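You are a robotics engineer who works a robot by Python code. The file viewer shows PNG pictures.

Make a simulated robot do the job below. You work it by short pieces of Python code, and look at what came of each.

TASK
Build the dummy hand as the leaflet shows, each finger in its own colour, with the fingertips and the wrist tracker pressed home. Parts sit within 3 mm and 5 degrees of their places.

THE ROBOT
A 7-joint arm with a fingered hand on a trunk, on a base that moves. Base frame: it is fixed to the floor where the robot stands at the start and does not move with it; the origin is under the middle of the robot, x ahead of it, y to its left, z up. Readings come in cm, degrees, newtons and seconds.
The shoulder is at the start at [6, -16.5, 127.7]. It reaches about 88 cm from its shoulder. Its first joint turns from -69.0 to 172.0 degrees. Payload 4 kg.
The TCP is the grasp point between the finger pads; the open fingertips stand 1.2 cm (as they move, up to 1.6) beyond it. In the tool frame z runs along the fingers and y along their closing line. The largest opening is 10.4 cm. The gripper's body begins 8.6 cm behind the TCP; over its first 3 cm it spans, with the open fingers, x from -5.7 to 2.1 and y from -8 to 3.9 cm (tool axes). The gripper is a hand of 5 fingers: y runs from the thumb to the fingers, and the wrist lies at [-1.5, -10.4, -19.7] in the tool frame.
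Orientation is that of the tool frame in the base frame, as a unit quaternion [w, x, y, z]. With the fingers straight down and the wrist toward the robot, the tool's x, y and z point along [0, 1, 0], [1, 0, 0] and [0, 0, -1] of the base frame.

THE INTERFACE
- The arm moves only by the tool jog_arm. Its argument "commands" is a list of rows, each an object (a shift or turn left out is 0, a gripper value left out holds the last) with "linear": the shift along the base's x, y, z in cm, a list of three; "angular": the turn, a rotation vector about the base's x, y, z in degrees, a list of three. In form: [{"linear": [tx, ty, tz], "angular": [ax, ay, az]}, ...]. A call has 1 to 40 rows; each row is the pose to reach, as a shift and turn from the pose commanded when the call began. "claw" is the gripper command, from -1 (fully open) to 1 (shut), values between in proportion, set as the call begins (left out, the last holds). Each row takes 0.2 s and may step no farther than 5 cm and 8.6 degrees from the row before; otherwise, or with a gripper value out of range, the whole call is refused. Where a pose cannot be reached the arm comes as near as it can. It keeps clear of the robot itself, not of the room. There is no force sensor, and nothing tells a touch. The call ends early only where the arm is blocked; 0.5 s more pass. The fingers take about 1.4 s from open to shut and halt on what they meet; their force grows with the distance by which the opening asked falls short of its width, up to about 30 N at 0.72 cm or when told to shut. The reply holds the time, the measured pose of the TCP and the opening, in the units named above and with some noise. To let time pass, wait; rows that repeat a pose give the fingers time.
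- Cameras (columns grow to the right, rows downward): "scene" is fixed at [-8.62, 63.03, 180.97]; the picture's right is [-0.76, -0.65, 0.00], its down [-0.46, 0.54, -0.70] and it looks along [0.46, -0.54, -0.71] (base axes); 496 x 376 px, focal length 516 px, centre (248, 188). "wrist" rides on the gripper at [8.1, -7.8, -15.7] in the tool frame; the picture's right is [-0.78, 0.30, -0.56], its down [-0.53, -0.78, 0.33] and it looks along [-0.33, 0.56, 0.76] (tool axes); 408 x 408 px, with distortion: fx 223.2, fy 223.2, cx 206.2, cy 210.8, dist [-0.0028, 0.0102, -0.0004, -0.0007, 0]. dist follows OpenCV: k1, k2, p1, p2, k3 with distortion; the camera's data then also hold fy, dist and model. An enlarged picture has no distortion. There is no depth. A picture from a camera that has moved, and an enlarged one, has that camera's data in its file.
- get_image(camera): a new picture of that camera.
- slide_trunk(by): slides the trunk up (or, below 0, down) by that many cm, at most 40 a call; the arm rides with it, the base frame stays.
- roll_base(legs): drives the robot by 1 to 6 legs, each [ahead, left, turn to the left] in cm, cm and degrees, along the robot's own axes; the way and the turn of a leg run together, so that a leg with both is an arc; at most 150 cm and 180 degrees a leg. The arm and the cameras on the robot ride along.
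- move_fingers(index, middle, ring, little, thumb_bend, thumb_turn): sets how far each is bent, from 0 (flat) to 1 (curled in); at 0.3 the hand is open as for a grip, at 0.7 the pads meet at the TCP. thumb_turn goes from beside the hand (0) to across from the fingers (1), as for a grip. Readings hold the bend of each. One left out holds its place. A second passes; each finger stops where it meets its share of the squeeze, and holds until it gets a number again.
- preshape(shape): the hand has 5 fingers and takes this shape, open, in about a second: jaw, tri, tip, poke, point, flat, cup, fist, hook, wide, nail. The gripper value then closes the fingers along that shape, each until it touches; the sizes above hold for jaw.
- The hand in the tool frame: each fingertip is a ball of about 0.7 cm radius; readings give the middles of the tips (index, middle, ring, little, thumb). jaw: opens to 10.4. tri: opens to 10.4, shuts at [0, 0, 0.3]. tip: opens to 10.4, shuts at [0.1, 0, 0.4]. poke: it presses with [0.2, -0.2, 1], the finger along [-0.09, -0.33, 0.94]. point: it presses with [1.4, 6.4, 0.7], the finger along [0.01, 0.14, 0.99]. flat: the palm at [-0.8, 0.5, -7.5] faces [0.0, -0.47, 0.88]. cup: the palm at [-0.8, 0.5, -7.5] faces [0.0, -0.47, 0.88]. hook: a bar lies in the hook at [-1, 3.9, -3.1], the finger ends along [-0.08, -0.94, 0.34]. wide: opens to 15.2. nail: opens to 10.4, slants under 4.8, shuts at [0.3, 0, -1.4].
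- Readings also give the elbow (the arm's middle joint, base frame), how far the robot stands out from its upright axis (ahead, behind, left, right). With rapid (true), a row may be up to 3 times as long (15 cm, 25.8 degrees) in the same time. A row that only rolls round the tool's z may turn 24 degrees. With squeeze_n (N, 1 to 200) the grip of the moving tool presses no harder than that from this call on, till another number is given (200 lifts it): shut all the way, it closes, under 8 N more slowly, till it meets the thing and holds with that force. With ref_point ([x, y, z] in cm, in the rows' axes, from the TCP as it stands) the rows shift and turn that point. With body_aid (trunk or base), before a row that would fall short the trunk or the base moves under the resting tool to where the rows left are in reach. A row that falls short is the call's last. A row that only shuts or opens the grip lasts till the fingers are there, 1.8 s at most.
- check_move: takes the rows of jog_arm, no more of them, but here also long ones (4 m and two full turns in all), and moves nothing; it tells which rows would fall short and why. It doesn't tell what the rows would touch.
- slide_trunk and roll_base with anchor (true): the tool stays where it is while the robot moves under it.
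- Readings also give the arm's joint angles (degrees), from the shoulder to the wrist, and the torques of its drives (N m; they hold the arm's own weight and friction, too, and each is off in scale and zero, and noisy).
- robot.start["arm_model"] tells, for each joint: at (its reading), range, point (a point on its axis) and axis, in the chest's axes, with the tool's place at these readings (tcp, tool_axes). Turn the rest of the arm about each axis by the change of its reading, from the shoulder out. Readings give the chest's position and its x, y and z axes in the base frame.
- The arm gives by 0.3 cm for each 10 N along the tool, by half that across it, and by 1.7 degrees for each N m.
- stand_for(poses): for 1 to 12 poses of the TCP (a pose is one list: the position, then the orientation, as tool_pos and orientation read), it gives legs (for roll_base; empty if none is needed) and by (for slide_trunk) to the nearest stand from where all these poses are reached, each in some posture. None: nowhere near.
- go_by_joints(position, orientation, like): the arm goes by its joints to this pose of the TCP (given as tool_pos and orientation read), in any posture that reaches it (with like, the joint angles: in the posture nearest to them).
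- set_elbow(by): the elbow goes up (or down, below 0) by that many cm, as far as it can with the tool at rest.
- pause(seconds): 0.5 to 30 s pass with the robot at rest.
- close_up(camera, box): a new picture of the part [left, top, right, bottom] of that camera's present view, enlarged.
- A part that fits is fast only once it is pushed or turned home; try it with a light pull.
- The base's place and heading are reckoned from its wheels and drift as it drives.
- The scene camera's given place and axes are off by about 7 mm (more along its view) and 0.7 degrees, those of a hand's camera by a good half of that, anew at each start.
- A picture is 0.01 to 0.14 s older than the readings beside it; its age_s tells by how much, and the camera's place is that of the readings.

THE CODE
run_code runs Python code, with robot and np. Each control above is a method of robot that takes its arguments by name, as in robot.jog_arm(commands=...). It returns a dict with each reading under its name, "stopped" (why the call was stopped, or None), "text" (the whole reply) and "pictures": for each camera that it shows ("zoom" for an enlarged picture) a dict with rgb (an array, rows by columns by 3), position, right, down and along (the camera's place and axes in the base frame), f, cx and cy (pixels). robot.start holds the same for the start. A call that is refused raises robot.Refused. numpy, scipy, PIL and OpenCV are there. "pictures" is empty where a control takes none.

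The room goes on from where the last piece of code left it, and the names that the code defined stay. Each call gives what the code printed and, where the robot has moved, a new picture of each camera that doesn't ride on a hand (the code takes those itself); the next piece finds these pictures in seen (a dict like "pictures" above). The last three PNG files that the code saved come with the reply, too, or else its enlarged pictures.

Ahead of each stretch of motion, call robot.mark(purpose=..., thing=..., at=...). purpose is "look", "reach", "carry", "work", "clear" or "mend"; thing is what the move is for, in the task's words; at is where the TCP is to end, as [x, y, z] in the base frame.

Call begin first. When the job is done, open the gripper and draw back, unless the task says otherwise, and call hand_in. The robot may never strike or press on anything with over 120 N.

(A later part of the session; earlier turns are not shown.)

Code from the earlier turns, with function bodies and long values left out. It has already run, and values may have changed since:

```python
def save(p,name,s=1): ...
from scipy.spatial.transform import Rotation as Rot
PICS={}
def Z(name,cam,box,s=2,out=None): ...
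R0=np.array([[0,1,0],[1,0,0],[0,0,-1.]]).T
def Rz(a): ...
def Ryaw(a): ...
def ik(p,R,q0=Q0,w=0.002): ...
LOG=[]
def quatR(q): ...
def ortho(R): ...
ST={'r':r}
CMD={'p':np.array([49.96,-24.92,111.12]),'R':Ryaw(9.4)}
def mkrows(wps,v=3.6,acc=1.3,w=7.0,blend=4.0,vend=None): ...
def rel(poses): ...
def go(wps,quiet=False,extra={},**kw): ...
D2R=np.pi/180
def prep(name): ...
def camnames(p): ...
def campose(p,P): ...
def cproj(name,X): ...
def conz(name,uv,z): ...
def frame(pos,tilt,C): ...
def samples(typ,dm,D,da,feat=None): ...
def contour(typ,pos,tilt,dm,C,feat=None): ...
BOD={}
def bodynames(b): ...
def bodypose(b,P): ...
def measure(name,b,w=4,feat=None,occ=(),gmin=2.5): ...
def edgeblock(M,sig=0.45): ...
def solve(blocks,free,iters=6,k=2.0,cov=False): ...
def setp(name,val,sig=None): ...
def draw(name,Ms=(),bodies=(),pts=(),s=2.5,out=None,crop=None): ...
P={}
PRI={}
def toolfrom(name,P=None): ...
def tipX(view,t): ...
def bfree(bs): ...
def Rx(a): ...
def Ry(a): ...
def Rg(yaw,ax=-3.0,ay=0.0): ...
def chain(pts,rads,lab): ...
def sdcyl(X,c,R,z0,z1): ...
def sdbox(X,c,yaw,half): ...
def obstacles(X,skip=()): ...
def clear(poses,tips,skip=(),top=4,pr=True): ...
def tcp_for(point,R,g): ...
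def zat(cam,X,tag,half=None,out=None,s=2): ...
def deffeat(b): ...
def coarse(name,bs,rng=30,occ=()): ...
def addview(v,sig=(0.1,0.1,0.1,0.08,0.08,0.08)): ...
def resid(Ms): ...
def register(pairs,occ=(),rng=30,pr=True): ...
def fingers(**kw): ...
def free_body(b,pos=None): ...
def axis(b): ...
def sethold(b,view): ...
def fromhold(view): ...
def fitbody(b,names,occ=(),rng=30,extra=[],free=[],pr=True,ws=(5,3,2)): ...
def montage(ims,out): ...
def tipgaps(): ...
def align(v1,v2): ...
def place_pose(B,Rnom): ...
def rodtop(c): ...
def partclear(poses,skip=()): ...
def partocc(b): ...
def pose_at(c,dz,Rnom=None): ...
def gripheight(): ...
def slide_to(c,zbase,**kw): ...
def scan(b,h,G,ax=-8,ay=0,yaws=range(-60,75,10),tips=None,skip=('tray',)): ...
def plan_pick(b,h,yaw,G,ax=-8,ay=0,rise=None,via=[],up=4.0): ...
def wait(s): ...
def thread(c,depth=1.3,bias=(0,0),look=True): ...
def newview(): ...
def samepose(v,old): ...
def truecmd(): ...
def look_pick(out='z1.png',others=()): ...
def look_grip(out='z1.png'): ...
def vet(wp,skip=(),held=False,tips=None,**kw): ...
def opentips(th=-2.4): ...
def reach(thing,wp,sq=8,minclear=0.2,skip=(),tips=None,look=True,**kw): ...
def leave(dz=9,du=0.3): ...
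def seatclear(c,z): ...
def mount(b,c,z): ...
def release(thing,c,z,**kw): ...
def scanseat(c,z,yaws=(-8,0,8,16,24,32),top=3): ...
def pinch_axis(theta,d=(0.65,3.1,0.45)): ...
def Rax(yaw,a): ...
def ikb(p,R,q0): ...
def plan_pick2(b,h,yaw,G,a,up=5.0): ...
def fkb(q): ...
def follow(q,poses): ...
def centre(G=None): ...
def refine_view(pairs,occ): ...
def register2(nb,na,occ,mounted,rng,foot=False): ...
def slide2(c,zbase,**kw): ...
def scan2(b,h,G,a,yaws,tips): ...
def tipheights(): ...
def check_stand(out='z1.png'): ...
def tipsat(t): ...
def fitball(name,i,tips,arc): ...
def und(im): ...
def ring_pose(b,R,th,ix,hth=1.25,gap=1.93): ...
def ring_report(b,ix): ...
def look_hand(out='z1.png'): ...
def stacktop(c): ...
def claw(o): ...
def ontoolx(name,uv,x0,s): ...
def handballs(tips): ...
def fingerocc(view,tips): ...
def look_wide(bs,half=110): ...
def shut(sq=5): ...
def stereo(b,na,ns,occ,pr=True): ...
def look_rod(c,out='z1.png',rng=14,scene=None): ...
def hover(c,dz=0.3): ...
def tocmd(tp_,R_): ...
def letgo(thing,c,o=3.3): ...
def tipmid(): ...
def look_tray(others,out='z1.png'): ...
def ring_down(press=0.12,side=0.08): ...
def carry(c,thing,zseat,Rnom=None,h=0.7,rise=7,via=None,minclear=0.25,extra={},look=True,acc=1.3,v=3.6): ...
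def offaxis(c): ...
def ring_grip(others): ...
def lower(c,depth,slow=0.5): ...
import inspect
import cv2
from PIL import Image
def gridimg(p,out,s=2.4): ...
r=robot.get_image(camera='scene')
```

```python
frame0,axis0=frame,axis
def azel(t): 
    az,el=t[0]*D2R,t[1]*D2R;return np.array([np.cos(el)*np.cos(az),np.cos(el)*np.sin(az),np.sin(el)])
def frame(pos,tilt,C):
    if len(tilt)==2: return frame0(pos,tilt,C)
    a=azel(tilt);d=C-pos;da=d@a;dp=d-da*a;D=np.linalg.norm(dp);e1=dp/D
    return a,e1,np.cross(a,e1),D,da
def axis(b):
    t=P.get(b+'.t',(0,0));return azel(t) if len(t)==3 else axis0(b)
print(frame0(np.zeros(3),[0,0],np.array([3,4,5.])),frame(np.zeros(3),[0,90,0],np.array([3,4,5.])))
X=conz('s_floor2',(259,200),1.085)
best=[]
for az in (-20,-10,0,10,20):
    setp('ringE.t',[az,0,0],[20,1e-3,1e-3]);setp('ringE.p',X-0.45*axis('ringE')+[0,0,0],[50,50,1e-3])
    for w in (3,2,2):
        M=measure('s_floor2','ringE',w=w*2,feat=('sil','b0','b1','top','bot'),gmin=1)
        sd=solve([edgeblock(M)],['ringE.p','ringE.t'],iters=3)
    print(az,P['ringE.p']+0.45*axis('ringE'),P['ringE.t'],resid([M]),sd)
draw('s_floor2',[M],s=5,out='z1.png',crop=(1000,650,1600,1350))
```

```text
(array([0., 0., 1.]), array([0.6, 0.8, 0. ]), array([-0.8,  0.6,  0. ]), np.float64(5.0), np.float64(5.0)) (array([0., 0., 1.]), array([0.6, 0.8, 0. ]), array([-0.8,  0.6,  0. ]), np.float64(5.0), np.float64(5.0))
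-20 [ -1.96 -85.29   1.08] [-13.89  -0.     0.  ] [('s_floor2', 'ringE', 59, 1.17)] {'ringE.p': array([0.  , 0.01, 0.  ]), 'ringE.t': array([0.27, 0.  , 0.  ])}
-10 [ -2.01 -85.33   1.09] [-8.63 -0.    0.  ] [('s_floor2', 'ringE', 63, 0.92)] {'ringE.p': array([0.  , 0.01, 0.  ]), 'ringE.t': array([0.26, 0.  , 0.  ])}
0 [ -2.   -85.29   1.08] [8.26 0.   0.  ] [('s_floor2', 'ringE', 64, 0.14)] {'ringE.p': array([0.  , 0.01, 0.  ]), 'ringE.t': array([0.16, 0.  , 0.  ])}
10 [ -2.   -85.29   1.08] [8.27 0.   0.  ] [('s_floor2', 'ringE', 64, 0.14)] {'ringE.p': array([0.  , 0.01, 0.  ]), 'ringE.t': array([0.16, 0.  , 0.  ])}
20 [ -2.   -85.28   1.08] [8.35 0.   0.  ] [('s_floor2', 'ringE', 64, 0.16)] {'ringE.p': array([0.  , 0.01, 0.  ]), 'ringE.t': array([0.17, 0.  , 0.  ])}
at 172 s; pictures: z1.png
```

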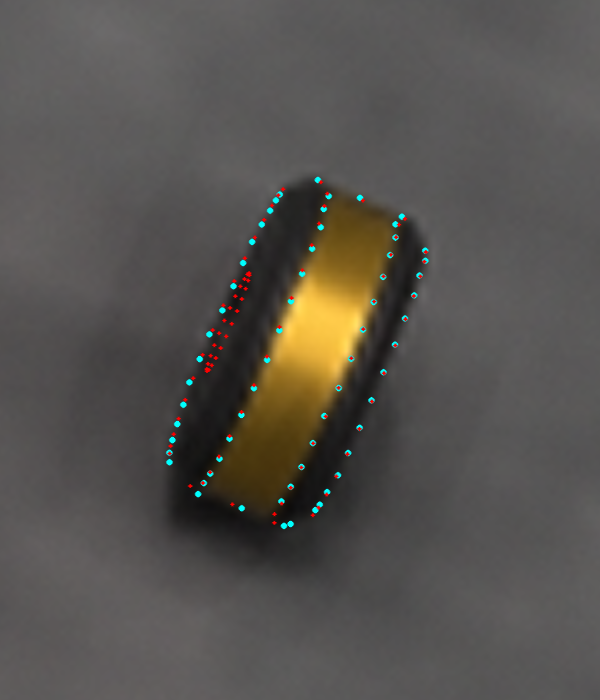

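```python
for az in (8,188):
    setp('ringE.t',[az,0,0],[20,1e-3,1e-3]);setp('ringE.p',X-0.45*axis('ringE')+[0,0,0],[50,50,1e-3])
    for w in (3,2,2):
        M=measure('s_floor2','ringE',w=w*2,feat=('sil','b0','b1','top','bot'),gmin=1)
        sd=solve([edgeblock(M)],['ringE.p','ringE.t'],iters=3)
    print(az,P['ringE.p']+0.45*axis('ringE'),P['ringE.t'],resid([M]))
    d0=P['ring.d'].copy();pr0=PRI['ring.d'];PRI['ring.d']=(d0,np.array([0.02,0.05,0.001,0.1,0.1,0.05]))
    for w in (2,2):
        M=measure('s_floor2','ringE',w=w*2,feat=('sil','b0','b1','top','bot'),gmin=1)
        sd=solve([edgeblock(M)],['ringE.p','ringE.t','ring.d'],iters=3)
    print('  free dims',P['ring.d'].round(3),resid([M]));P['ring.d']=d0;PRI['ring.d']=pr0
print(P['ring.d'].round(3))
print(robot.start['text'])
```

```text
8 [ -2.   -85.29   1.08] [8.27 0.   0.  ] [('s_floor2', 'ringE', 64, 0.14)]
  free dims [1.09 0.9  0.35 0.25 0.75 0.14] [('s_floor2', 'ringE', 64, 0.1)]
188 [ -1.98 -85.29   1.08] [189.49  -0.     0.  ] [('s_floor2', 'ringE', 64, 0.46)]
  free dims [ 1.09  0.93  0.35  0.36  0.85 -0.07] [('s_floor2', 'ringE', 64, 0.16)]
[1.09 0.9  0.35 0.24 0.76 0.13]
time: 0.0
tool_pos: [34.05, -43.66, 111.05]
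orientation: [0.0, 0.707, 0.707, 0.0]
opening: 10.35
shape: jaw
bend: [0.3, 0.3, 0.3, 0.3, 0.3, 0.97]
fingertips: [[0.58, 5.73, 0.28], [-1.12, 5.9, 0.36], [-2.82, 5.9, -0.06], [-4.29, 5.76, -1.88], [0.02, -5.93, 0.21]]
joint angles: [-28.3, 55.0, 61.1, 126.3, 73.9, -91.7, 4.5]
joint torques: [1.8, 12.09, 4.47, 1.86, 0.08, 0.74, -0.08]
elbow: [-1.73, -45.2, 111.42]
trunk travel left (down, up): [-77.2, 13.8]
robot x, y, heading: [0.14, -0.03, -0.3]
stands out: [41.8, 24.0, 24.0, 52.9]
chest position: [0.13, -0.51, 127.79]
chest axes: [[1.0, 0.0, -0.0005], [0.0, 1.0, 0.0039], [0.0005, -0.0039, 1.0]]
at 172 s; pictures: none, as the robot has not moved
```

```python
ims=[]
for k in range(8):
    ims.append(Z('s_tmp','scene',[462,285,475,295])['rgb'].astype(float))
m=np.mean(ims,0);m=np.clip((m/110)**0.7*255,0,255).astype('uint8')
Image.fromarray(m).resize((992,752),Image.BICUBIC).save('z1.png')
print([k for k in PICS if k.startswith('s_') or not k[1].isdigit()])
v=newview();n=zat('wrist',P['ringD.p']+[0,0,0.4],'d',half=34)
m=np.clip((PICS[n]['rgb']/200.)**0.6*255,0,255).astype('uint8');Image.fromarray(m).resize((900,900),Image.BICUBIC).save('z2.png')
C=PICS[n]['position'];d=np.array(C)-P['ringD.p'];print(np.degrees(np.arcsin(d[2]/np.linalg.norm(d))))
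```

```text
['s_trayR', 's_trayL', 's_rods', 's_stand', 'tmp', 's_trayL1', 's_trayL2', 's_trk', 's_full', 's_floor', 's_floor2', 's_floor3', 's_tmp']
62.59315845044714
at 172 s; pictures: z1.png, z2.png
```

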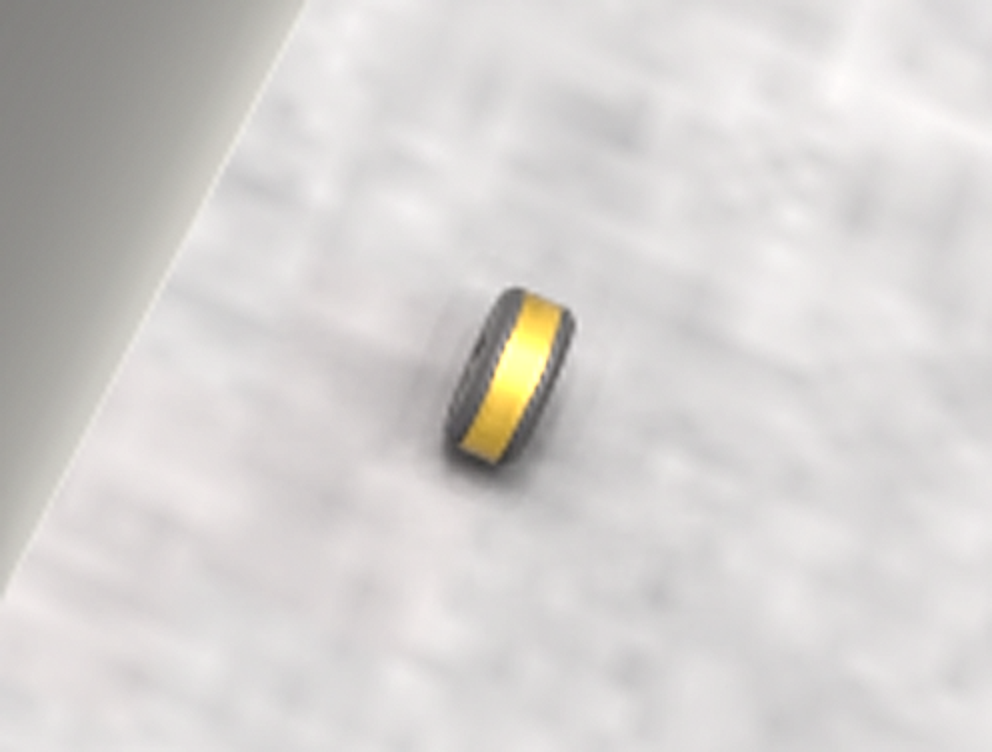

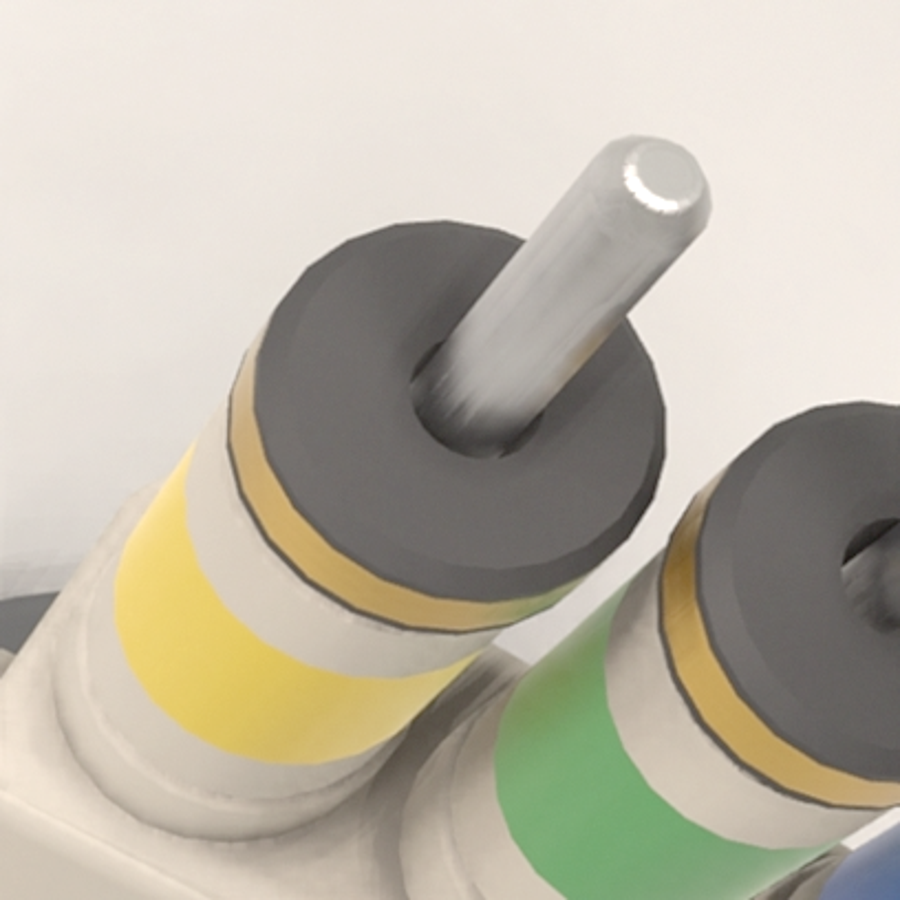

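```python
import linecache
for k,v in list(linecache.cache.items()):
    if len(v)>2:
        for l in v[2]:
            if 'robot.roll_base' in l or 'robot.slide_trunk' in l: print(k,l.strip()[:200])
print([ (l['time'],l['robot x, y, heading']) for l in LOG[:4]])
def legto(x,y,h,cur=None):
    x0,y0,h0=ST['r']['robot x, y, heading'] if cur is None else cur;th=(h-h0)*D2R
    d=Rz(h0)[:2,:2].T@np.array([x-x0,y-y0])
    V=np.eye(2) if abs(th)<1e-6 else np.array([[np.sin(th),-(1-np.cos(th))],[1-np.cos(th),np.sin(th)]])/th
    return [*map(float,np.linalg.solve(V,d)),float(h-h0)]
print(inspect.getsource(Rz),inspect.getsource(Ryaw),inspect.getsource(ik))
q0=ST['r']['joint angles']
for rel_yaw in (-20,-10,0):
  for pos in ((46,-22,-58),(42,-22,-58),(50,-22,-52),(46,-14,-55),(46,-22,-24)):
    q,e=ik(np.array(pos,float),Ryaw(rel_yaw),np.array(q0));print(rel_yaw,pos,q.round(0),np.round(e,2))
print(legto(3,-34.6,-70))
```

```text
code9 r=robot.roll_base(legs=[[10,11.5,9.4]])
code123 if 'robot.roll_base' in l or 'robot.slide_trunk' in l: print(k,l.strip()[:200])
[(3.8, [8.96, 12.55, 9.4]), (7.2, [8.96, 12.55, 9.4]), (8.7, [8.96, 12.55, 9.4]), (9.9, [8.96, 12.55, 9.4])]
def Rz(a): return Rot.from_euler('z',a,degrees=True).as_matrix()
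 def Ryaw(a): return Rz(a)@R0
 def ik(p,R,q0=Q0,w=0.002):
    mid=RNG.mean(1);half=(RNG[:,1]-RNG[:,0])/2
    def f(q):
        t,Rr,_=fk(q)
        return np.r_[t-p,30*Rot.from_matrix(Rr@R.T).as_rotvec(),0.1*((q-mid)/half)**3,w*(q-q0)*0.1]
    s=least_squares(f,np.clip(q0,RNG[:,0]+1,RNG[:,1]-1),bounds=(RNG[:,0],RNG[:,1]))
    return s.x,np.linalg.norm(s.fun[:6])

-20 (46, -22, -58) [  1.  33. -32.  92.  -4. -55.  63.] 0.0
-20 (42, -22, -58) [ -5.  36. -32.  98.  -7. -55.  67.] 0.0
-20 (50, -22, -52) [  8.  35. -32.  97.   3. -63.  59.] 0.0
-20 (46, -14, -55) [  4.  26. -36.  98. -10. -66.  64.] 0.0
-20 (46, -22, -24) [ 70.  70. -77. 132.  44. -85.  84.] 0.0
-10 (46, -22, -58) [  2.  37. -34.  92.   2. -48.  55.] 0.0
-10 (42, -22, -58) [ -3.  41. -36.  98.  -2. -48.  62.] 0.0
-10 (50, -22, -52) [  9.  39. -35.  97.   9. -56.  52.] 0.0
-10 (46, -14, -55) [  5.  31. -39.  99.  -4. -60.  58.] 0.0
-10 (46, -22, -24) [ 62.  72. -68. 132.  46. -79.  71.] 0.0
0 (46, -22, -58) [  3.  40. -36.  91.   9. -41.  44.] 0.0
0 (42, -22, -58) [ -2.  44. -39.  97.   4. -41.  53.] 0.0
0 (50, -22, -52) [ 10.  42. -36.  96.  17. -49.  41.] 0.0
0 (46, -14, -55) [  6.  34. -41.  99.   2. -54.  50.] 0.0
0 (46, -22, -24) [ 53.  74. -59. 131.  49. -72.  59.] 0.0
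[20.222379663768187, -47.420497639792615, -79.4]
at 172 s; pictures: none, as the robot has not moved
```

```python
def basepath(leg,cur=None,n=30):
    x0,y0,h0=ST['r']['robot x, y, heading'] if cur is None else cur;out=[]
    for s in np.linspace(0,1,n):
        th=leg[2]*s*D2R
        V=np.eye(2) if abs(th)<1e-6 else np.array([[np.sin(th),-(1-np.cos(th))],[1-np.cos(th),np.sin(th)]])/th
        d=Rz(h0)[:2,:2]@V@(np.array(leg[:2])*s);out.append((x0+d[0],y0+d[1],h0+leg[2]*s))
    return out
def ride(leg,p,R,cur=None):
    bp=basepath(leg,cur);x0,y0,h0=bp[0];pl=Rz(-h0)@(p-[x0,y0,0]);Rl=Rz(-h0)@R
    return [(Rz(h)@pl+[x,y,0],Rz(h)@Rl) for x,y,h in bp]
HOME=(8.96,12.55,9.4)
leg=legto(3,-34.6,-70)
pA=Rz(9.4)@np.array([46,-22,0])+[8.96,12.55,104];RA=Ryaw(9.4-11.7)
path=ride(leg,pA,RA)
print(pA,[p.round(0).tolist() for p,_ in path[::4]],path[-1][0]);clear(path,ST['r']['fingertips'],top=5)
print([np.round(b,0).tolist() for b in basepath(leg)[::4]])
c0=CMD['p'].copy()
wp=[(c0+[0,0,7.5],None),(pA,RA)]
m,ok=vet(wp,skip=('ringB',),blend=[3.5]);print(robot.check_move(commands=rel(mkrows(wp,blend=[3.5])))['text'])
```

```text
[ 57.94  -1.64 104.  ] [[58.0, -2.0, 104.0], [58.0, -17.0, 104.0], [54.0, -32.0, 104.0], [48.0, -46.0, 104.0], [40.0, -59.0, 104.0], [29.0, -70.0, 104.0], [16.0, -78.0, 104.0], [2.0, -84.0, 104.0]] [ -1.94 -85.35 104.  ]
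clear [('rodG', (10.39, 'index')), ('rodY', (10.83, 'index')), ('rodB', (11.08, 'index')), ('ringC', (11.7, 'index')), ('ringD', (12.07, 'index'))]
[[9.0, 13.0, 9.0], [12.0, 6.0, -2.0], [14.0, -1.0, -13.0], [15.0, -8.0, -23.0], [14.0, -15.0, -34.0], [12.0, -22.0, -45.0], [9.0, -28.0, -56.0], [4.0, -33.0, -67.0]]
clear [('rodP', (0.8, 'middle')), ('ringA', (1.65, 'thumb')), ('blueL', (2.15, 'thumb')), ('purpleL', (2.37, 'thumb')), ('rodB', (2.38, 'thumb'))]
9 every row is in reach
every row is in reach
fingertips at the last pose, as now bent (base frame): [[60.2, -1.6, 105.4], [57.4, -2.5, 108.8], [57.0, -4.2, 109.8], [56.8, -5.3, 110.4], [55.3, -1.4, 105.5]]
at 172 s; pictures: scene
```

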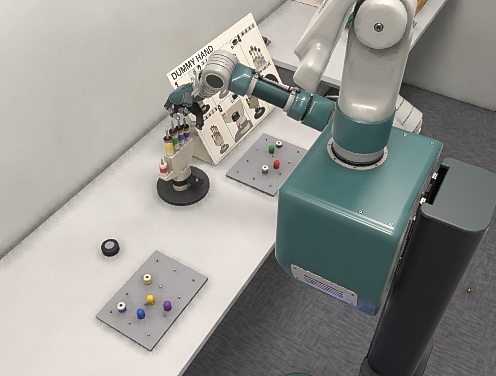

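```python
pA[2]=101.5
c0=CMD['p'].copy();wp=[(c0+[0,0,7.0],None),(c0+[-6,1.5,7.0],None),(pA,RA)]
m,ok=vet(wp,skip=('ringB',),blend=[3.0,4]);assert m>0.5 and ok
clear(ride(leg,pA,RA),ST['r']['fingertips'],top=3)
robot.mark(purpose='clear',thing='joint ring for the little finger',at=[float(x) for x in pA])
go(wp,blend=[3.0,4])
def logr(r):
    ST['r']=r;LOG.append({k:v for k,v in r.items() if k not in('pictures','text')});print(r['text'])
def drive(leg):
    r0=ST['r'];x0,y0,h0=r0['robot x, y, heading'];pl=Rz(-h0)@(CMD['p']-[x0,y0,0]);Rl=Rz(-h0)@CMD['R']
    r=robot.roll_base(legs=[leg]);logr(r);x,y,h=r['robot x, y, heading']
    CMD['p']=Rz(h)@pl+[x,y,0];CMD['R']=Rz(h)@Rl;print('cmd',CMD['p'],'read-cmd',np.array(r['tool_pos'])-CMD['p'],Rot.from_matrix(quatR(r['orientation'])@CMD['R'].T).as_rotvec(degrees=True))
robot.mark(purpose='mend',thing='dropped joint ring for the thumb',at=[-2.0,-85.3,0.0])
drive(leg)
```

```text
clear [('rodP', (0.79, 'middle')), ('ringA', (1.65, 'thumb')), ('blueL', (2.15, 'thumb')), ('purpleL', (2.36, 'thumb')), ('rodB', (2.38, 'thumb'))]
9 every row is in reach
clear [('rodG', (9.01, 'index')), ('rodY', (9.4, 'index')), ('rodB', (9.66, 'index'))]
t 173.9 rows 9 pos [57.71, -1.79, 101.45] err [-0.23 -0.15 -0.05] rerr [ 0.16 -0.17  0.03] q [17.1, 44.4, -15.1, 133.1, 27.9, -100.0, 46.7] trunk [-77.2, 13.8] 
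   tips [[0.21, 2.45, -1.46], [-0.75, -0.31, -4.71], [-2.54, -0.68, -5.47], [-3.66, -0.87, -6.19], [0.24, -2.47, -1.44]] [0.69, 0.93, 0.95, 0.96, 0.49, 1.0]
time: 181.9
tool_pos: [2.32, -84.97, 101.5]
orientation: [0.0, 0.995, 0.098, 0.001]
opening: 3.29
shape: nail
bend: [0.69, 0.93, 0.95, 0.96, 0.49, 1.0]
fingertips: [[0.21, 2.45, -1.46], [-0.75, -0.31, -4.71], [-2.54, -0.68, -5.47], [-3.66, -0.87, -6.19], [0.24, -2.47, -1.44]]
joint angles: [17.1, 44.5, -15.0, 133.1, 28.1, -100.0, 46.6]
joint torques: [8.42, 7.15, 3.79, 3.98, -0.38, 0.46, -0.08]
elbow: [-26.18, -63.81, 104.73]
trunk travel left (down, up): [-77.1, 13.9]
robot x, y, heading: [4.66, -34.41, -67.1]
stands out: [52.2, 24.0, 24.0, 48.1]
chest position: [4.56, -34.7, 127.68]
chest axes: [[0.3885, -0.9215, -0.0016], [0.9215, 0.3885, 0.0029], [-0.002, -0.0026, 1.0]]
stopped in leg 1: the robot was blocked (the scanner: something stands in an arm's way); the commanded pose is now the measured one
cmd [  2.29 -85.35 101.5 ] read-cmd [0.03 0.38 0.  ] [ 0.01 -0.11  0.05]
at 182 s; pictures: scene
```

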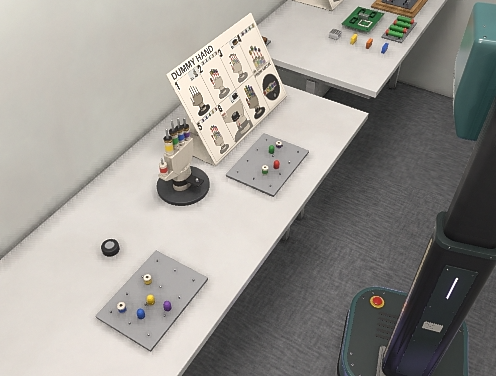

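```python
CMD['p']=np.array(ST['r']['tool_pos']);CMD['R']=quatR(ST['r']['orientation']);OFF=np.zeros(3)
v=newview();p=PICS[v+'_full']
s=2.4
im=np.array(Image.fromarray(p['rgb'].astype('uint8')).resize((int(408*s),int(408*s)),Image.LANCZOS)).copy()
for x in range(-160,121,20):
    for y in range(-260,81,20):
        Xg=np.array([x,y,0.])
        if (Xg-np.array(p['position']))@np.array(p['along'])<20: continue
        u=cproj(v+'_full',Xg)[0]*s
        if 0<u[0]<im.shape[1] and 0<u[1]<im.shape[0]:
            cv2.circle(im,(int(u[0]),int(u[1])),3,(255,0,0),-1);cv2.putText(im,f'{x},{y}',(int(u[0])+4,int(u[1])-3),0,0.35,(255,255,0),1)
Image.fromarray(im).save('z1.png')
r=robot.get_image(camera='scene');gridimg(r['pictures']['scene'],'z2.png')
```

```text
at 182 s; pictures: z1.png, z2.png
```

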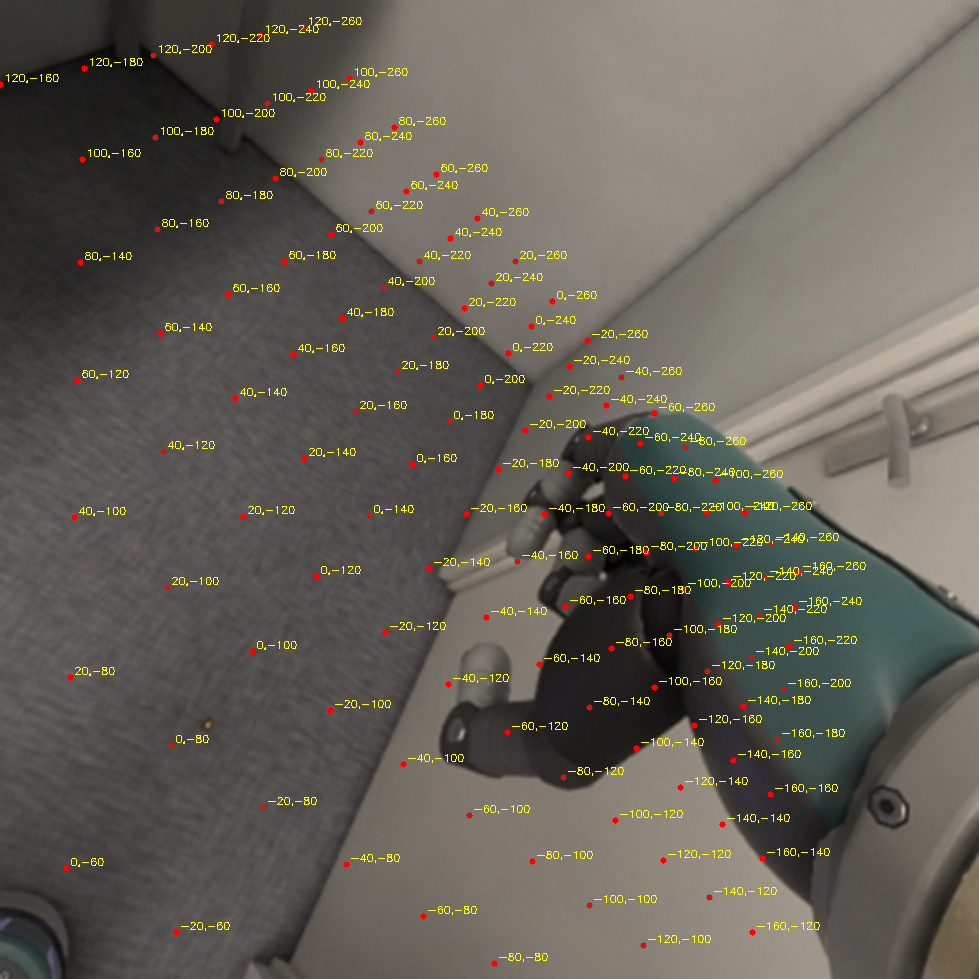

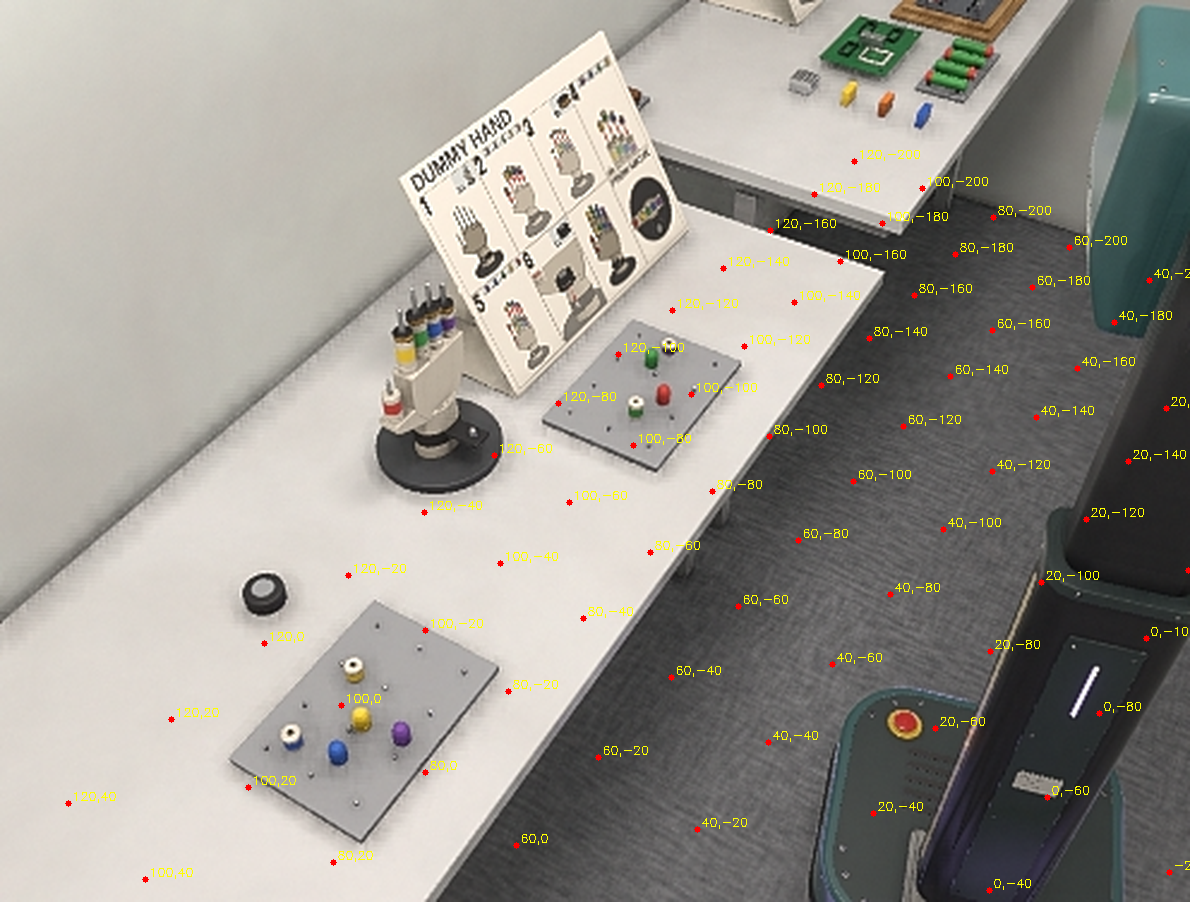

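```python
n=v+'_full'
for u in [(295,955),(370,770),(447,592),(440,578),(485,482),(530,385),(240,138),(250,962),(272,960)]:
    print(u,conz(n,np.array(u)/2.4,0))
print('ring',conz(n,np.array((208,724))/2.4,1.085))
Z(v+'_c','wrist',[60,330,160,408],2,'z1.png')
nn=zat('wrist',conz(n,np.array((208,724))/2.4,1.085),'a',half=20,out='z2.png')
```

```text
(295, 955) [-39.92 -65.08   0.  ]
(370, 770) [-34.13 -95.44   0.  ]
(447, 592) [ -27.22 -138.16    0.  ]
(440, 578) [ -23.65 -139.85    0.  ]
(485, 482) [ -18.85 -172.88   -0.  ]
(530, 385) [ -12.29 -216.97    0.  ]
(240, 138) [  93.35 -201.4     0.  ]
(250, 962) [-33.42 -61.4    0.  ]
(272, 960) [-36.66 -63.01   0.  ]
ring [ -2.32 -85.69   1.08]
at 182 s; pictures: z1.png, z2.png
```

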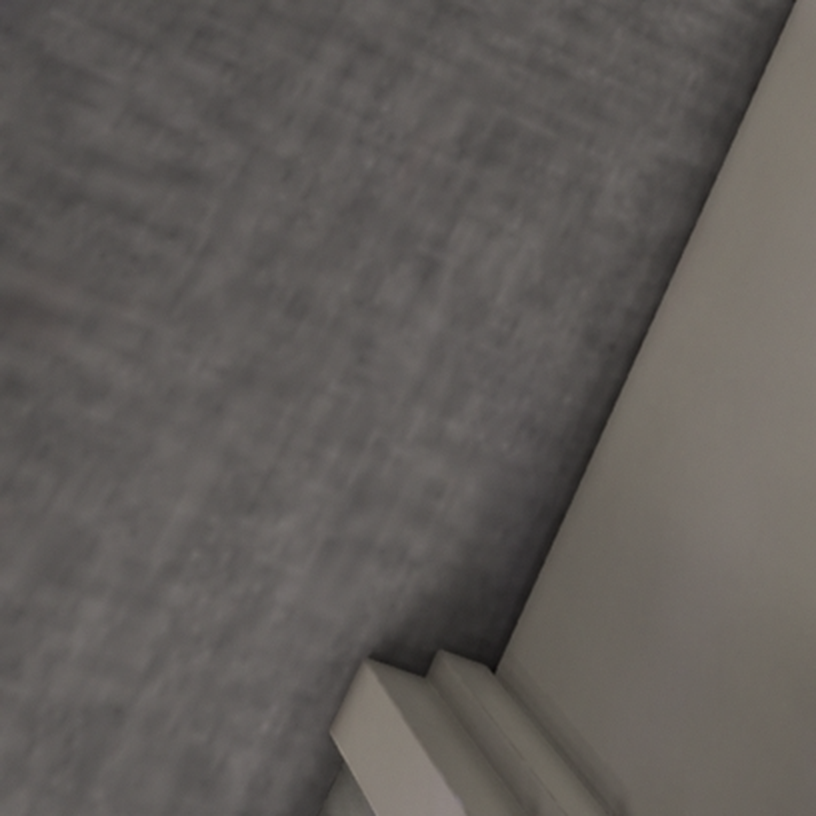

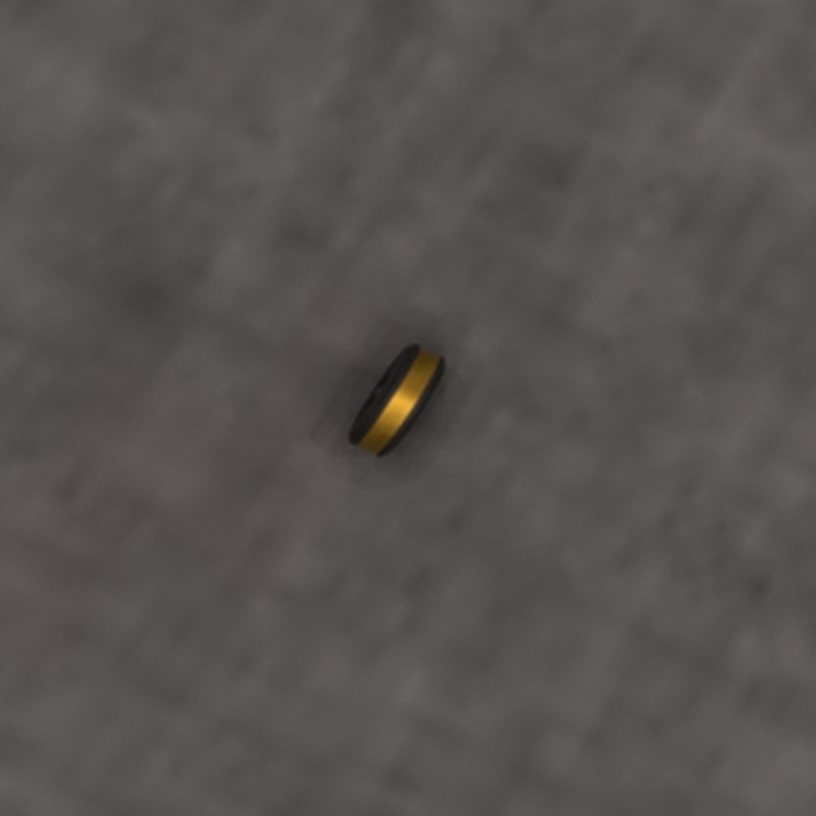

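```python
last=None
for l in LOG:
    cp_=np.array(l['chest position']);cR_=ortho(np.array(l['chest axes']).T)
    t=cR_.T@(np.array(l['tool_pos'])-cp_);e=cR_.T@(np.array(l['elbow'])-cp_);R=cR_.T@quatR(l['orientation'])
    if last is None or np.linalg.norm(t-last)>6:
        print(l['time'],t.round(0),Rot.from_matrix(R@R0.T).as_rotvec(degrees=True).round(0),'elb',e.round(0),np.round(l['joint angles']).astype(int),l['stands out'][3]);last=t
```

```text
3.8 [ 34. -43. -17.] [-0.  0. -0.] elb [ -2. -45. -16.] [-28  55  61 126  74 -92   5] 52.9
7.2 [ 48. -47. -41.] [ -0.   0. -19.] elb [  5. -42. -22.] [ -6  49   9  96  37 -60  21] 55.1
8.7 [ 47. -46. -48.] [ -1.  -3. -19.] elb [  4. -39. -25.] [ -8  42   7  89  31 -48  19] 54.9
12.8 [ 58. -31. -26.] [ 0. -5. -2.] elb [ 18. -41. -20.] [ 27  47 -12 104  40 -78  21] 49.2
17.9 [ 58. -31. -33.] [ -5. -11.  -1.] elb [ 14. -40. -23.] [ 15  44 -13 105  26 -62  22] 48.1
23.4 [ 39. -51. -47.] [-1. -8. -4.] elb [ -4. -43. -19.] [-33  50  19  90  67 -29 -16] 57.5
29.9 [ 58. -28. -24.] [ -3. -12.  -1.] elb [ 17. -42. -19.] [ 27  50 -18 112  34 -73  30] 50.8
33.5 [ 58. -28. -32.] [ -3. -13.  -2.] elb [ 14. -41. -22.] [ 18  48 -20 108  25 -62  31] 49.5
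38.4 [ 47. -51. -47.] [ -4. -10. -44.] elb [  5. -40. -24.] [ -7  44   1  89   5 -52  59] 60.3
43.3 [ 58. -26. -23.] [ -2. -12.  -1.] elb [ 19. -41. -19.] [ 30  49 -21 114  33 -76  33] 50.2
47.0 [ 58. -25. -31.] [ -3. -16.  -1.] elb [ 15. -41. -22.] [ 17  47 -22 111  20 -61  36] 49.2
52.6 [ 36. -43. -48.] [ -0. -10.   1.] elb [ -4. -46. -13.] [-45  60  10 103  37 -15  23] 53.4
58.2 [ 58. -24. -25.] [  1. -10.  12.] elb [ 23. -44.   9.] [-56 123  33 110  44 -25  73] 53.0
61.8 [ 58. -23. -32.] [  1. -14.  13.] elb [ 26. -42.   7.] [-67 128  28 106   2 -24 113] 51.2
64.6 [ 59. -24. -24.] [  1. -14.  13.] elb [ 24. -41.  14.] [-48 133  17 111  14 -20 110] 49.6
71.7 [ 47.   6. -42.] [-26. -22.  32.] elb [ 15. -23. -32.] [ 14  14 -59 108 -30 -70  23] 29.6
73.8 [ 47.   6. -48.] [-27. -22.  32.] elb [ 14. -23. -32.] [ 12  14 -61  98 -35 -62  30] 29.7
79.8 [ 58. -20. -32.] [-32. -14.   1.] elb [ 19. -30. -28.] [ 22  26 -31 109 -15 -82  20] 38.4
89.1 [ 39.  11. -49.] [-24. -18.  28.] elb [  9. -19. -34.] [  5   7 -66  99 -42 -70  35] 25.2
102.7 [ 58. -21. -33.] [-26. -12.   1.] elb [ 18. -30. -29.] [ 20  25 -26 108 -10 -79  18] 37.6
110.8 [ 46.  -0. -42.] [-0.  0. -9.] elb [ 15. -22. -32.] [ 13  12 -43 111 -12 -90  52] 29.6
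115.5 [ 46.  -0. -51.] [ 0.  0. -5.] elb [ 13. -24. -32.] [ 10  15 -46  99 -12 -72  54] 31.2
123.5 [ 59. -27. -27.] [ 1. -3. -1.] elb [ 21. -37. -22.] [ 30  38 -13 104  33 -84  20] 45.0
132.5 [ 41.   3. -51.] [ 0. -0. 33.] elb [ 11. -27. -32.] [  7  20 -46 105   8 -59  18] 34.6
139.4 [ 59. -24. -28.] [ 0. -2. 33.] elb [ 21. -39. -20.] [ 35  43 -20  94  60 -75 -13] 47.3
147.2 [ 48. -42. -50.] [ -0.   0. -12.] elb [  7. -40. -25.] [ -4  43  -3  87  33 -46  16] 48.9
153.7 [ 59. -29. -28.] [-1. -2. -1.] elb [ 20. -39. -20.] [ 30  43 -17 101  37 -79  21] 47.5
161.3 [ 40. -39. -50.] [-0.  0. 57.] elb [  5. -42. -22.] [ -7  50   0  80  88 -64 -77] 54.8
167.9 [ 59. -31. -29.] [-1. -2. -1.] elb [ 19. -40. -21.] [ 28  44 -15  99  38 -76  18] 48.0
173.9 [ 45. -22. -26.] [ -0.  -0. -12.] elb [ 15. -39. -23.] [  17   44  -15  133   28 -100   47] 48.1
at 182 s; pictures: none, as the robot has not moved
```

```python
robot.mark(purpose='mend',thing='dropped joint ring for the thumb',at=[-2.3,-85.7,0.0])
drive([-2.0,8.0,0.0])
assert ST['r']['stopped'] is None and ST['r']['elbow'][0]>-21.5
def trunk(by):
    z0=ST['r']['trunk travel left (down, up)'][0];r=robot.slide_trunk(by=by);ST['r']=r;LOG.append({k:v for k,v in r.items() if k not in('pictures','text')})
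    CMD['p']=CMD['p']+[0,0,z0-r['trunk travel left (down, up)'][0]]
    print('t',r['time'],r['stopped'],r['tool_pos'],'read-cmd',np.array(r['tool_pos'])-CMD['p'],'elbow',r['elbow'],r['trunk travel left (down, up)']);return r
r=trunk(-36)
assert r['stopped'] is None
r=trunk(-36)
v=newview();save(PICS[v+'_full'],'z1.png',2)
```

```text
time: 183.4
tool_pos: [8.96, -80.08, 101.55]
orientation: [0.001, 0.995, 0.098, 0.001]
opening: 3.29
shape: nail
bend: [0.69, 0.93, 0.95, 0.96, 0.49, 1.0]
fingertips: [[0.21, 2.45, -1.46], [-0.75, -0.31, -4.71], [-2.54, -0.68, -5.47], [-3.66, -0.87, -6.19], [0.24, -2.47, -1.44]]
joint angles: [17.2, 44.4, -15.1, 133.2, 28.0, -100.1, 46.6]
joint torques: [7.83, 7.66, 3.91, 3.36, -0.33, 0.53, -0.14]
elbow: [-19.41, -59.09, 104.73]
trunk travel left (down, up): [-77.1, 13.9]
robot x, y, heading: [11.39, -29.66, -66.9]
stands out: [52.2, 24.0, 24.0, 48.0]
chest position: [11.13, -29.94, 127.65]
chest axes: [[0.3874, -0.9219, -0.0015], [0.9219, 0.3874, 0.0022], [-0.0014, -0.0022, 1.0]]
cmd [  9.23 -80.23 101.5 ] read-cmd [-0.27  0.15  0.05] [-0.11 -0.01 -0.2 ]
t 188.4 None [8.95, -80.01, 65.49] read-cmd [-0.28  0.22 -0.01] elbow [-19.66, -58.83, 68.99] [-41.1, 49.9]
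t 193.2 None [8.88, -80.0, 29.61] read-cmd [-0.35  0.23  0.11] elbow [-19.88, -58.66, 32.63] [-5.1, 85.9]
at 193 s; pictures: scene, z1.png
```

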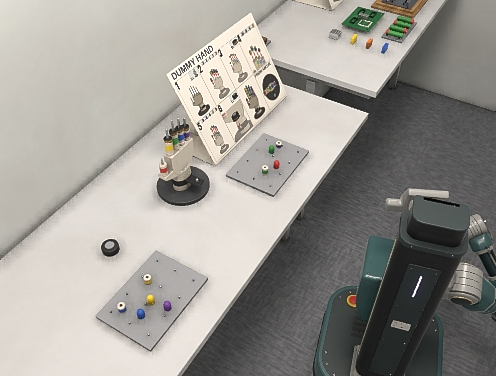

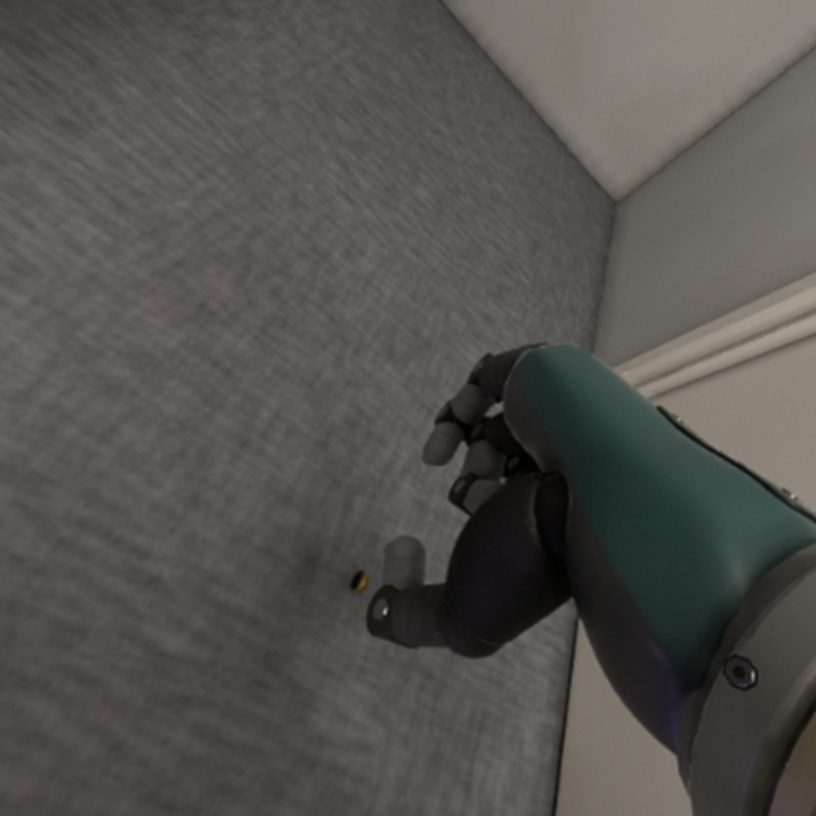

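```python
OFF=np.array([-0.3,0.2,0.05])
X=conz(v+'_full',np.array([358,580])/2,1.085);print(X)
n=zat('wrist',X,'a',half=25)
def fit_standing(n,X,az,out='z1.png',occ=(),zfree=False):
    setp('ringE.t',[az,0,0],[20,1e-3,1e-3]);setp('ringE.p',X-0.45*axis('ringE'),[50,50,50 if zfree else 1e-3])
    d=coarse(n,['ringE'],30,occ)
    P['ringE.p']=P['ringE.p']+np.r_[d[:2],0] if False else P['ringE.p']
    for w in (8,5,3,2):
        M=measure(n,'ringE',w=w,feat=('sil','b0','b1','top','bot','hole'),gmin=1,occ=occ)
        sd=solve([edgeblock(M)],['ringE.p','ringE.t'],iters=3)
    ctr=P['ringE.p']+0.45*axis('ringE');print('centre',ctr,P['ringE.t'],resid([M]),sd)
    if out: draw(n,[M],s=2,out=out)
    return ctr
X=fit_standing(n,X,8.3)
```

```text
[ -1.76 -85.94   1.09]
centre [ -1.83 -85.88   1.08] [ 6.54 -0.    0.  ] [('w69_a', 'ringE', 71, 0.26)] {'ringE.p': array([0.  , 0.01, 0.  ]), 'ringE.t': array([0.47, 0.  , 0.  ])}
at 193 s; pictures: z1.png
```

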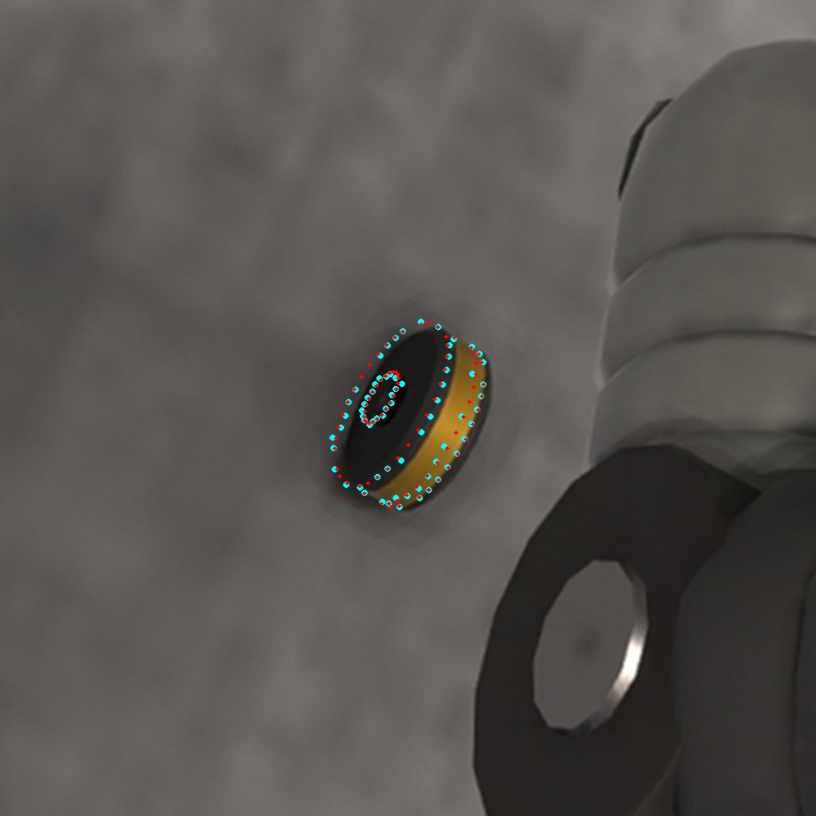

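```python
def fit_standing(ns,X,az,out='z1.png',occ=(),zfree=False,search=True):
    ns=[ns] if isinstance(ns,str) else ns;best=None
    for dx in ((-0.2,-0.1,0,0.1,0.2) if search else (0,)):
        setp('ringE.t',[az,0,0],[20,1e-3,1e-3]);setp('ringE.p',X+(dx-0.45)*axis('ringE'),[50,50,50 if zfree else 1e-3])
        for w in (5,3,2,2):
            Ms=[measure(n,'ringE',w=w,feat=('sil','b0','b1','top','hole'),gmin=1,occ=occ) for n in ns]
            sd=solve([edgeblock(M) for M in Ms],['ringE.p','ringE.t'],iters=3)
        sc=sum(x[3] for x in resid(Ms))
        if best is None or sc<best[0]: best=(sc,P['ringE.p'].copy(),P['ringE.t'].copy(),Ms,sd)
    _,P['ringE.p'],P['ringE.t'],Ms,sd=best
    ctr=P['ringE.p']+0.45*axis('ringE');print('centre',ctr,P['ringE.t'],resid(Ms),sd)
    if out: draw(ns[-1],[Ms[-1]],s=2,out=out)
    return ctr
X=fit_standing(n,X,8.3)
nF1=n
Rf=Ryaw(P['ringE.t'][0]-90)
print(tipmid())
tp=X+[0,0,3.2]-Rf@np.array([0.28,0,-1.4])
wp=[(tp-OFF+[0,0,7],Rf),(tp-OFF,Rf)]
poses=mkrows(wp,blend=6,vend=(1.5,1.0));print(len(poses),robot.check_move(commands=rel(poses))['text'])
```

```text
centre [ -1.97 -85.92   1.08] [8.16 0.   0.  ] [('w69_a', 'ringE', 74, 0.15)] {'ringE.p': array([0., 0., 0.]), 'ringE.t': array([0.22, 0.  , 0.  ])}
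[ 0.22 -0.01 -1.45]
12 every row is in reach
fingertips at the last pose, as now bent (base frame): [[-1.8, -88.4, 4.3], [-3.1, -85.9, 7.6], [-4.9, -85.7, 8.4], [-6.0, -85.7, 9.1], [-2.4, -83.6, 4.4]]
at 193 s; pictures: scene, z1.png
```

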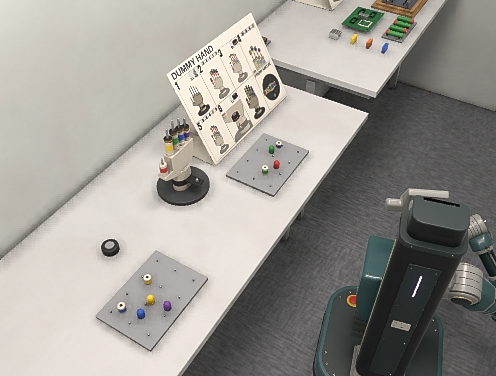

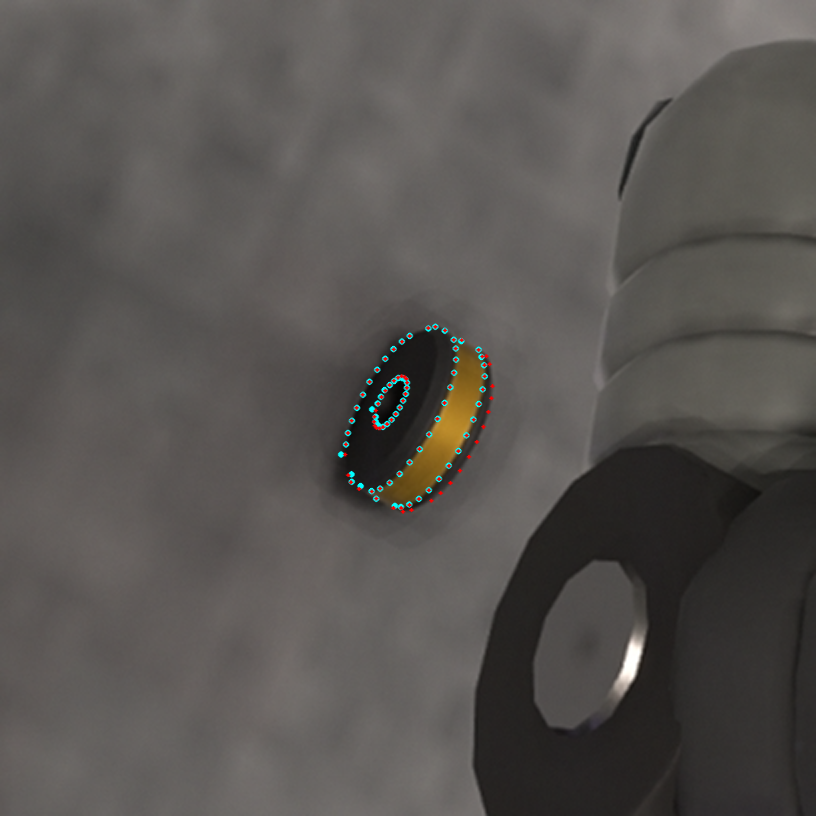

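```python
tp=X+[0,0,2.4]-Rf@np.array([0.28,0,-1.4])
wp=[(tp-OFF+[0,0,7],Rf),(tp-OFF,Rf)]
robot.mark(purpose='mend',thing='dropped joint ring for the thumb',at=[float(x) for x in tp-[0,0,2.4]])
go(wp,blend=6,vend=(1.5,1.0));print(ST['r']['elbow'])
v=newview();occ=fingerocc(v,ST['r']['fingertips']);n=zat('wrist',X,'a',half=45)
d=coarse(n,['ringE'],40,occ);print(d)
X2=fit_standing(n,X+np.r_[d[:2],0],8.2,occ=occ)
X3=fit_standing(n,X2,8.2,occ=occ,zfree=True,search=False)
a,Rt=toolfrom(n,P);print('ring centre in tool',Rt.T@(X2-a),Rt.T@(X3-a),'axis',Rt.T@axis('ringE'),'true-cmd',truecmd())
```

```text
t 196.5 rows 12 pos [-2.22, -86.1, 2.07] err [-0.27  0.06  0.04] rerr [-0.12  0.11 -0.25] q [-5.2, 40.4, -12.3, 92.8, 17.0, -47.1, 36.2] trunk [-5.1, 85.9] 
   tips [[0.21, 2.45, -1.46], [-0.75, -0.31, -4.71], [-2.54, -0.68, -5.47], [-3.66, -0.87, -6.19], [0.24, -2.47, -1.44]] [0.69, 0.93, 0.95, 0.96, 0.49, 1.0]
[-21.63, -49.62, 29.48]
[-0.22  0.26 -0.13]
centre [ -2.28 -85.62   1.08] [8.64 0.   0.  ] [('w70_a', 'ringE', 42, 0.14)] {'ringE.p': array([0.01, 0.01, 0.  ]), 'ringE.t': array([0.57, 0.  , 0.  ])}
centre [ -2.25 -85.64   1.03] [11.37  0.    0.  ] [('w70_a', 'ringE', 50, 0.19)] {'ringE.p': array([0.02, 0.02, 0.05]), 'ringE.t': array([0.42, 0.  , 0.  ])}
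ring centre in tool [ 0.03 -0.39  0.98] [ 0.06 -0.37  1.04] axis [ 1.   -0.06 -0.  ] true-cmd [-0.31  0.15  0.04]
at 197 s; pictures: scene, z1.png
```

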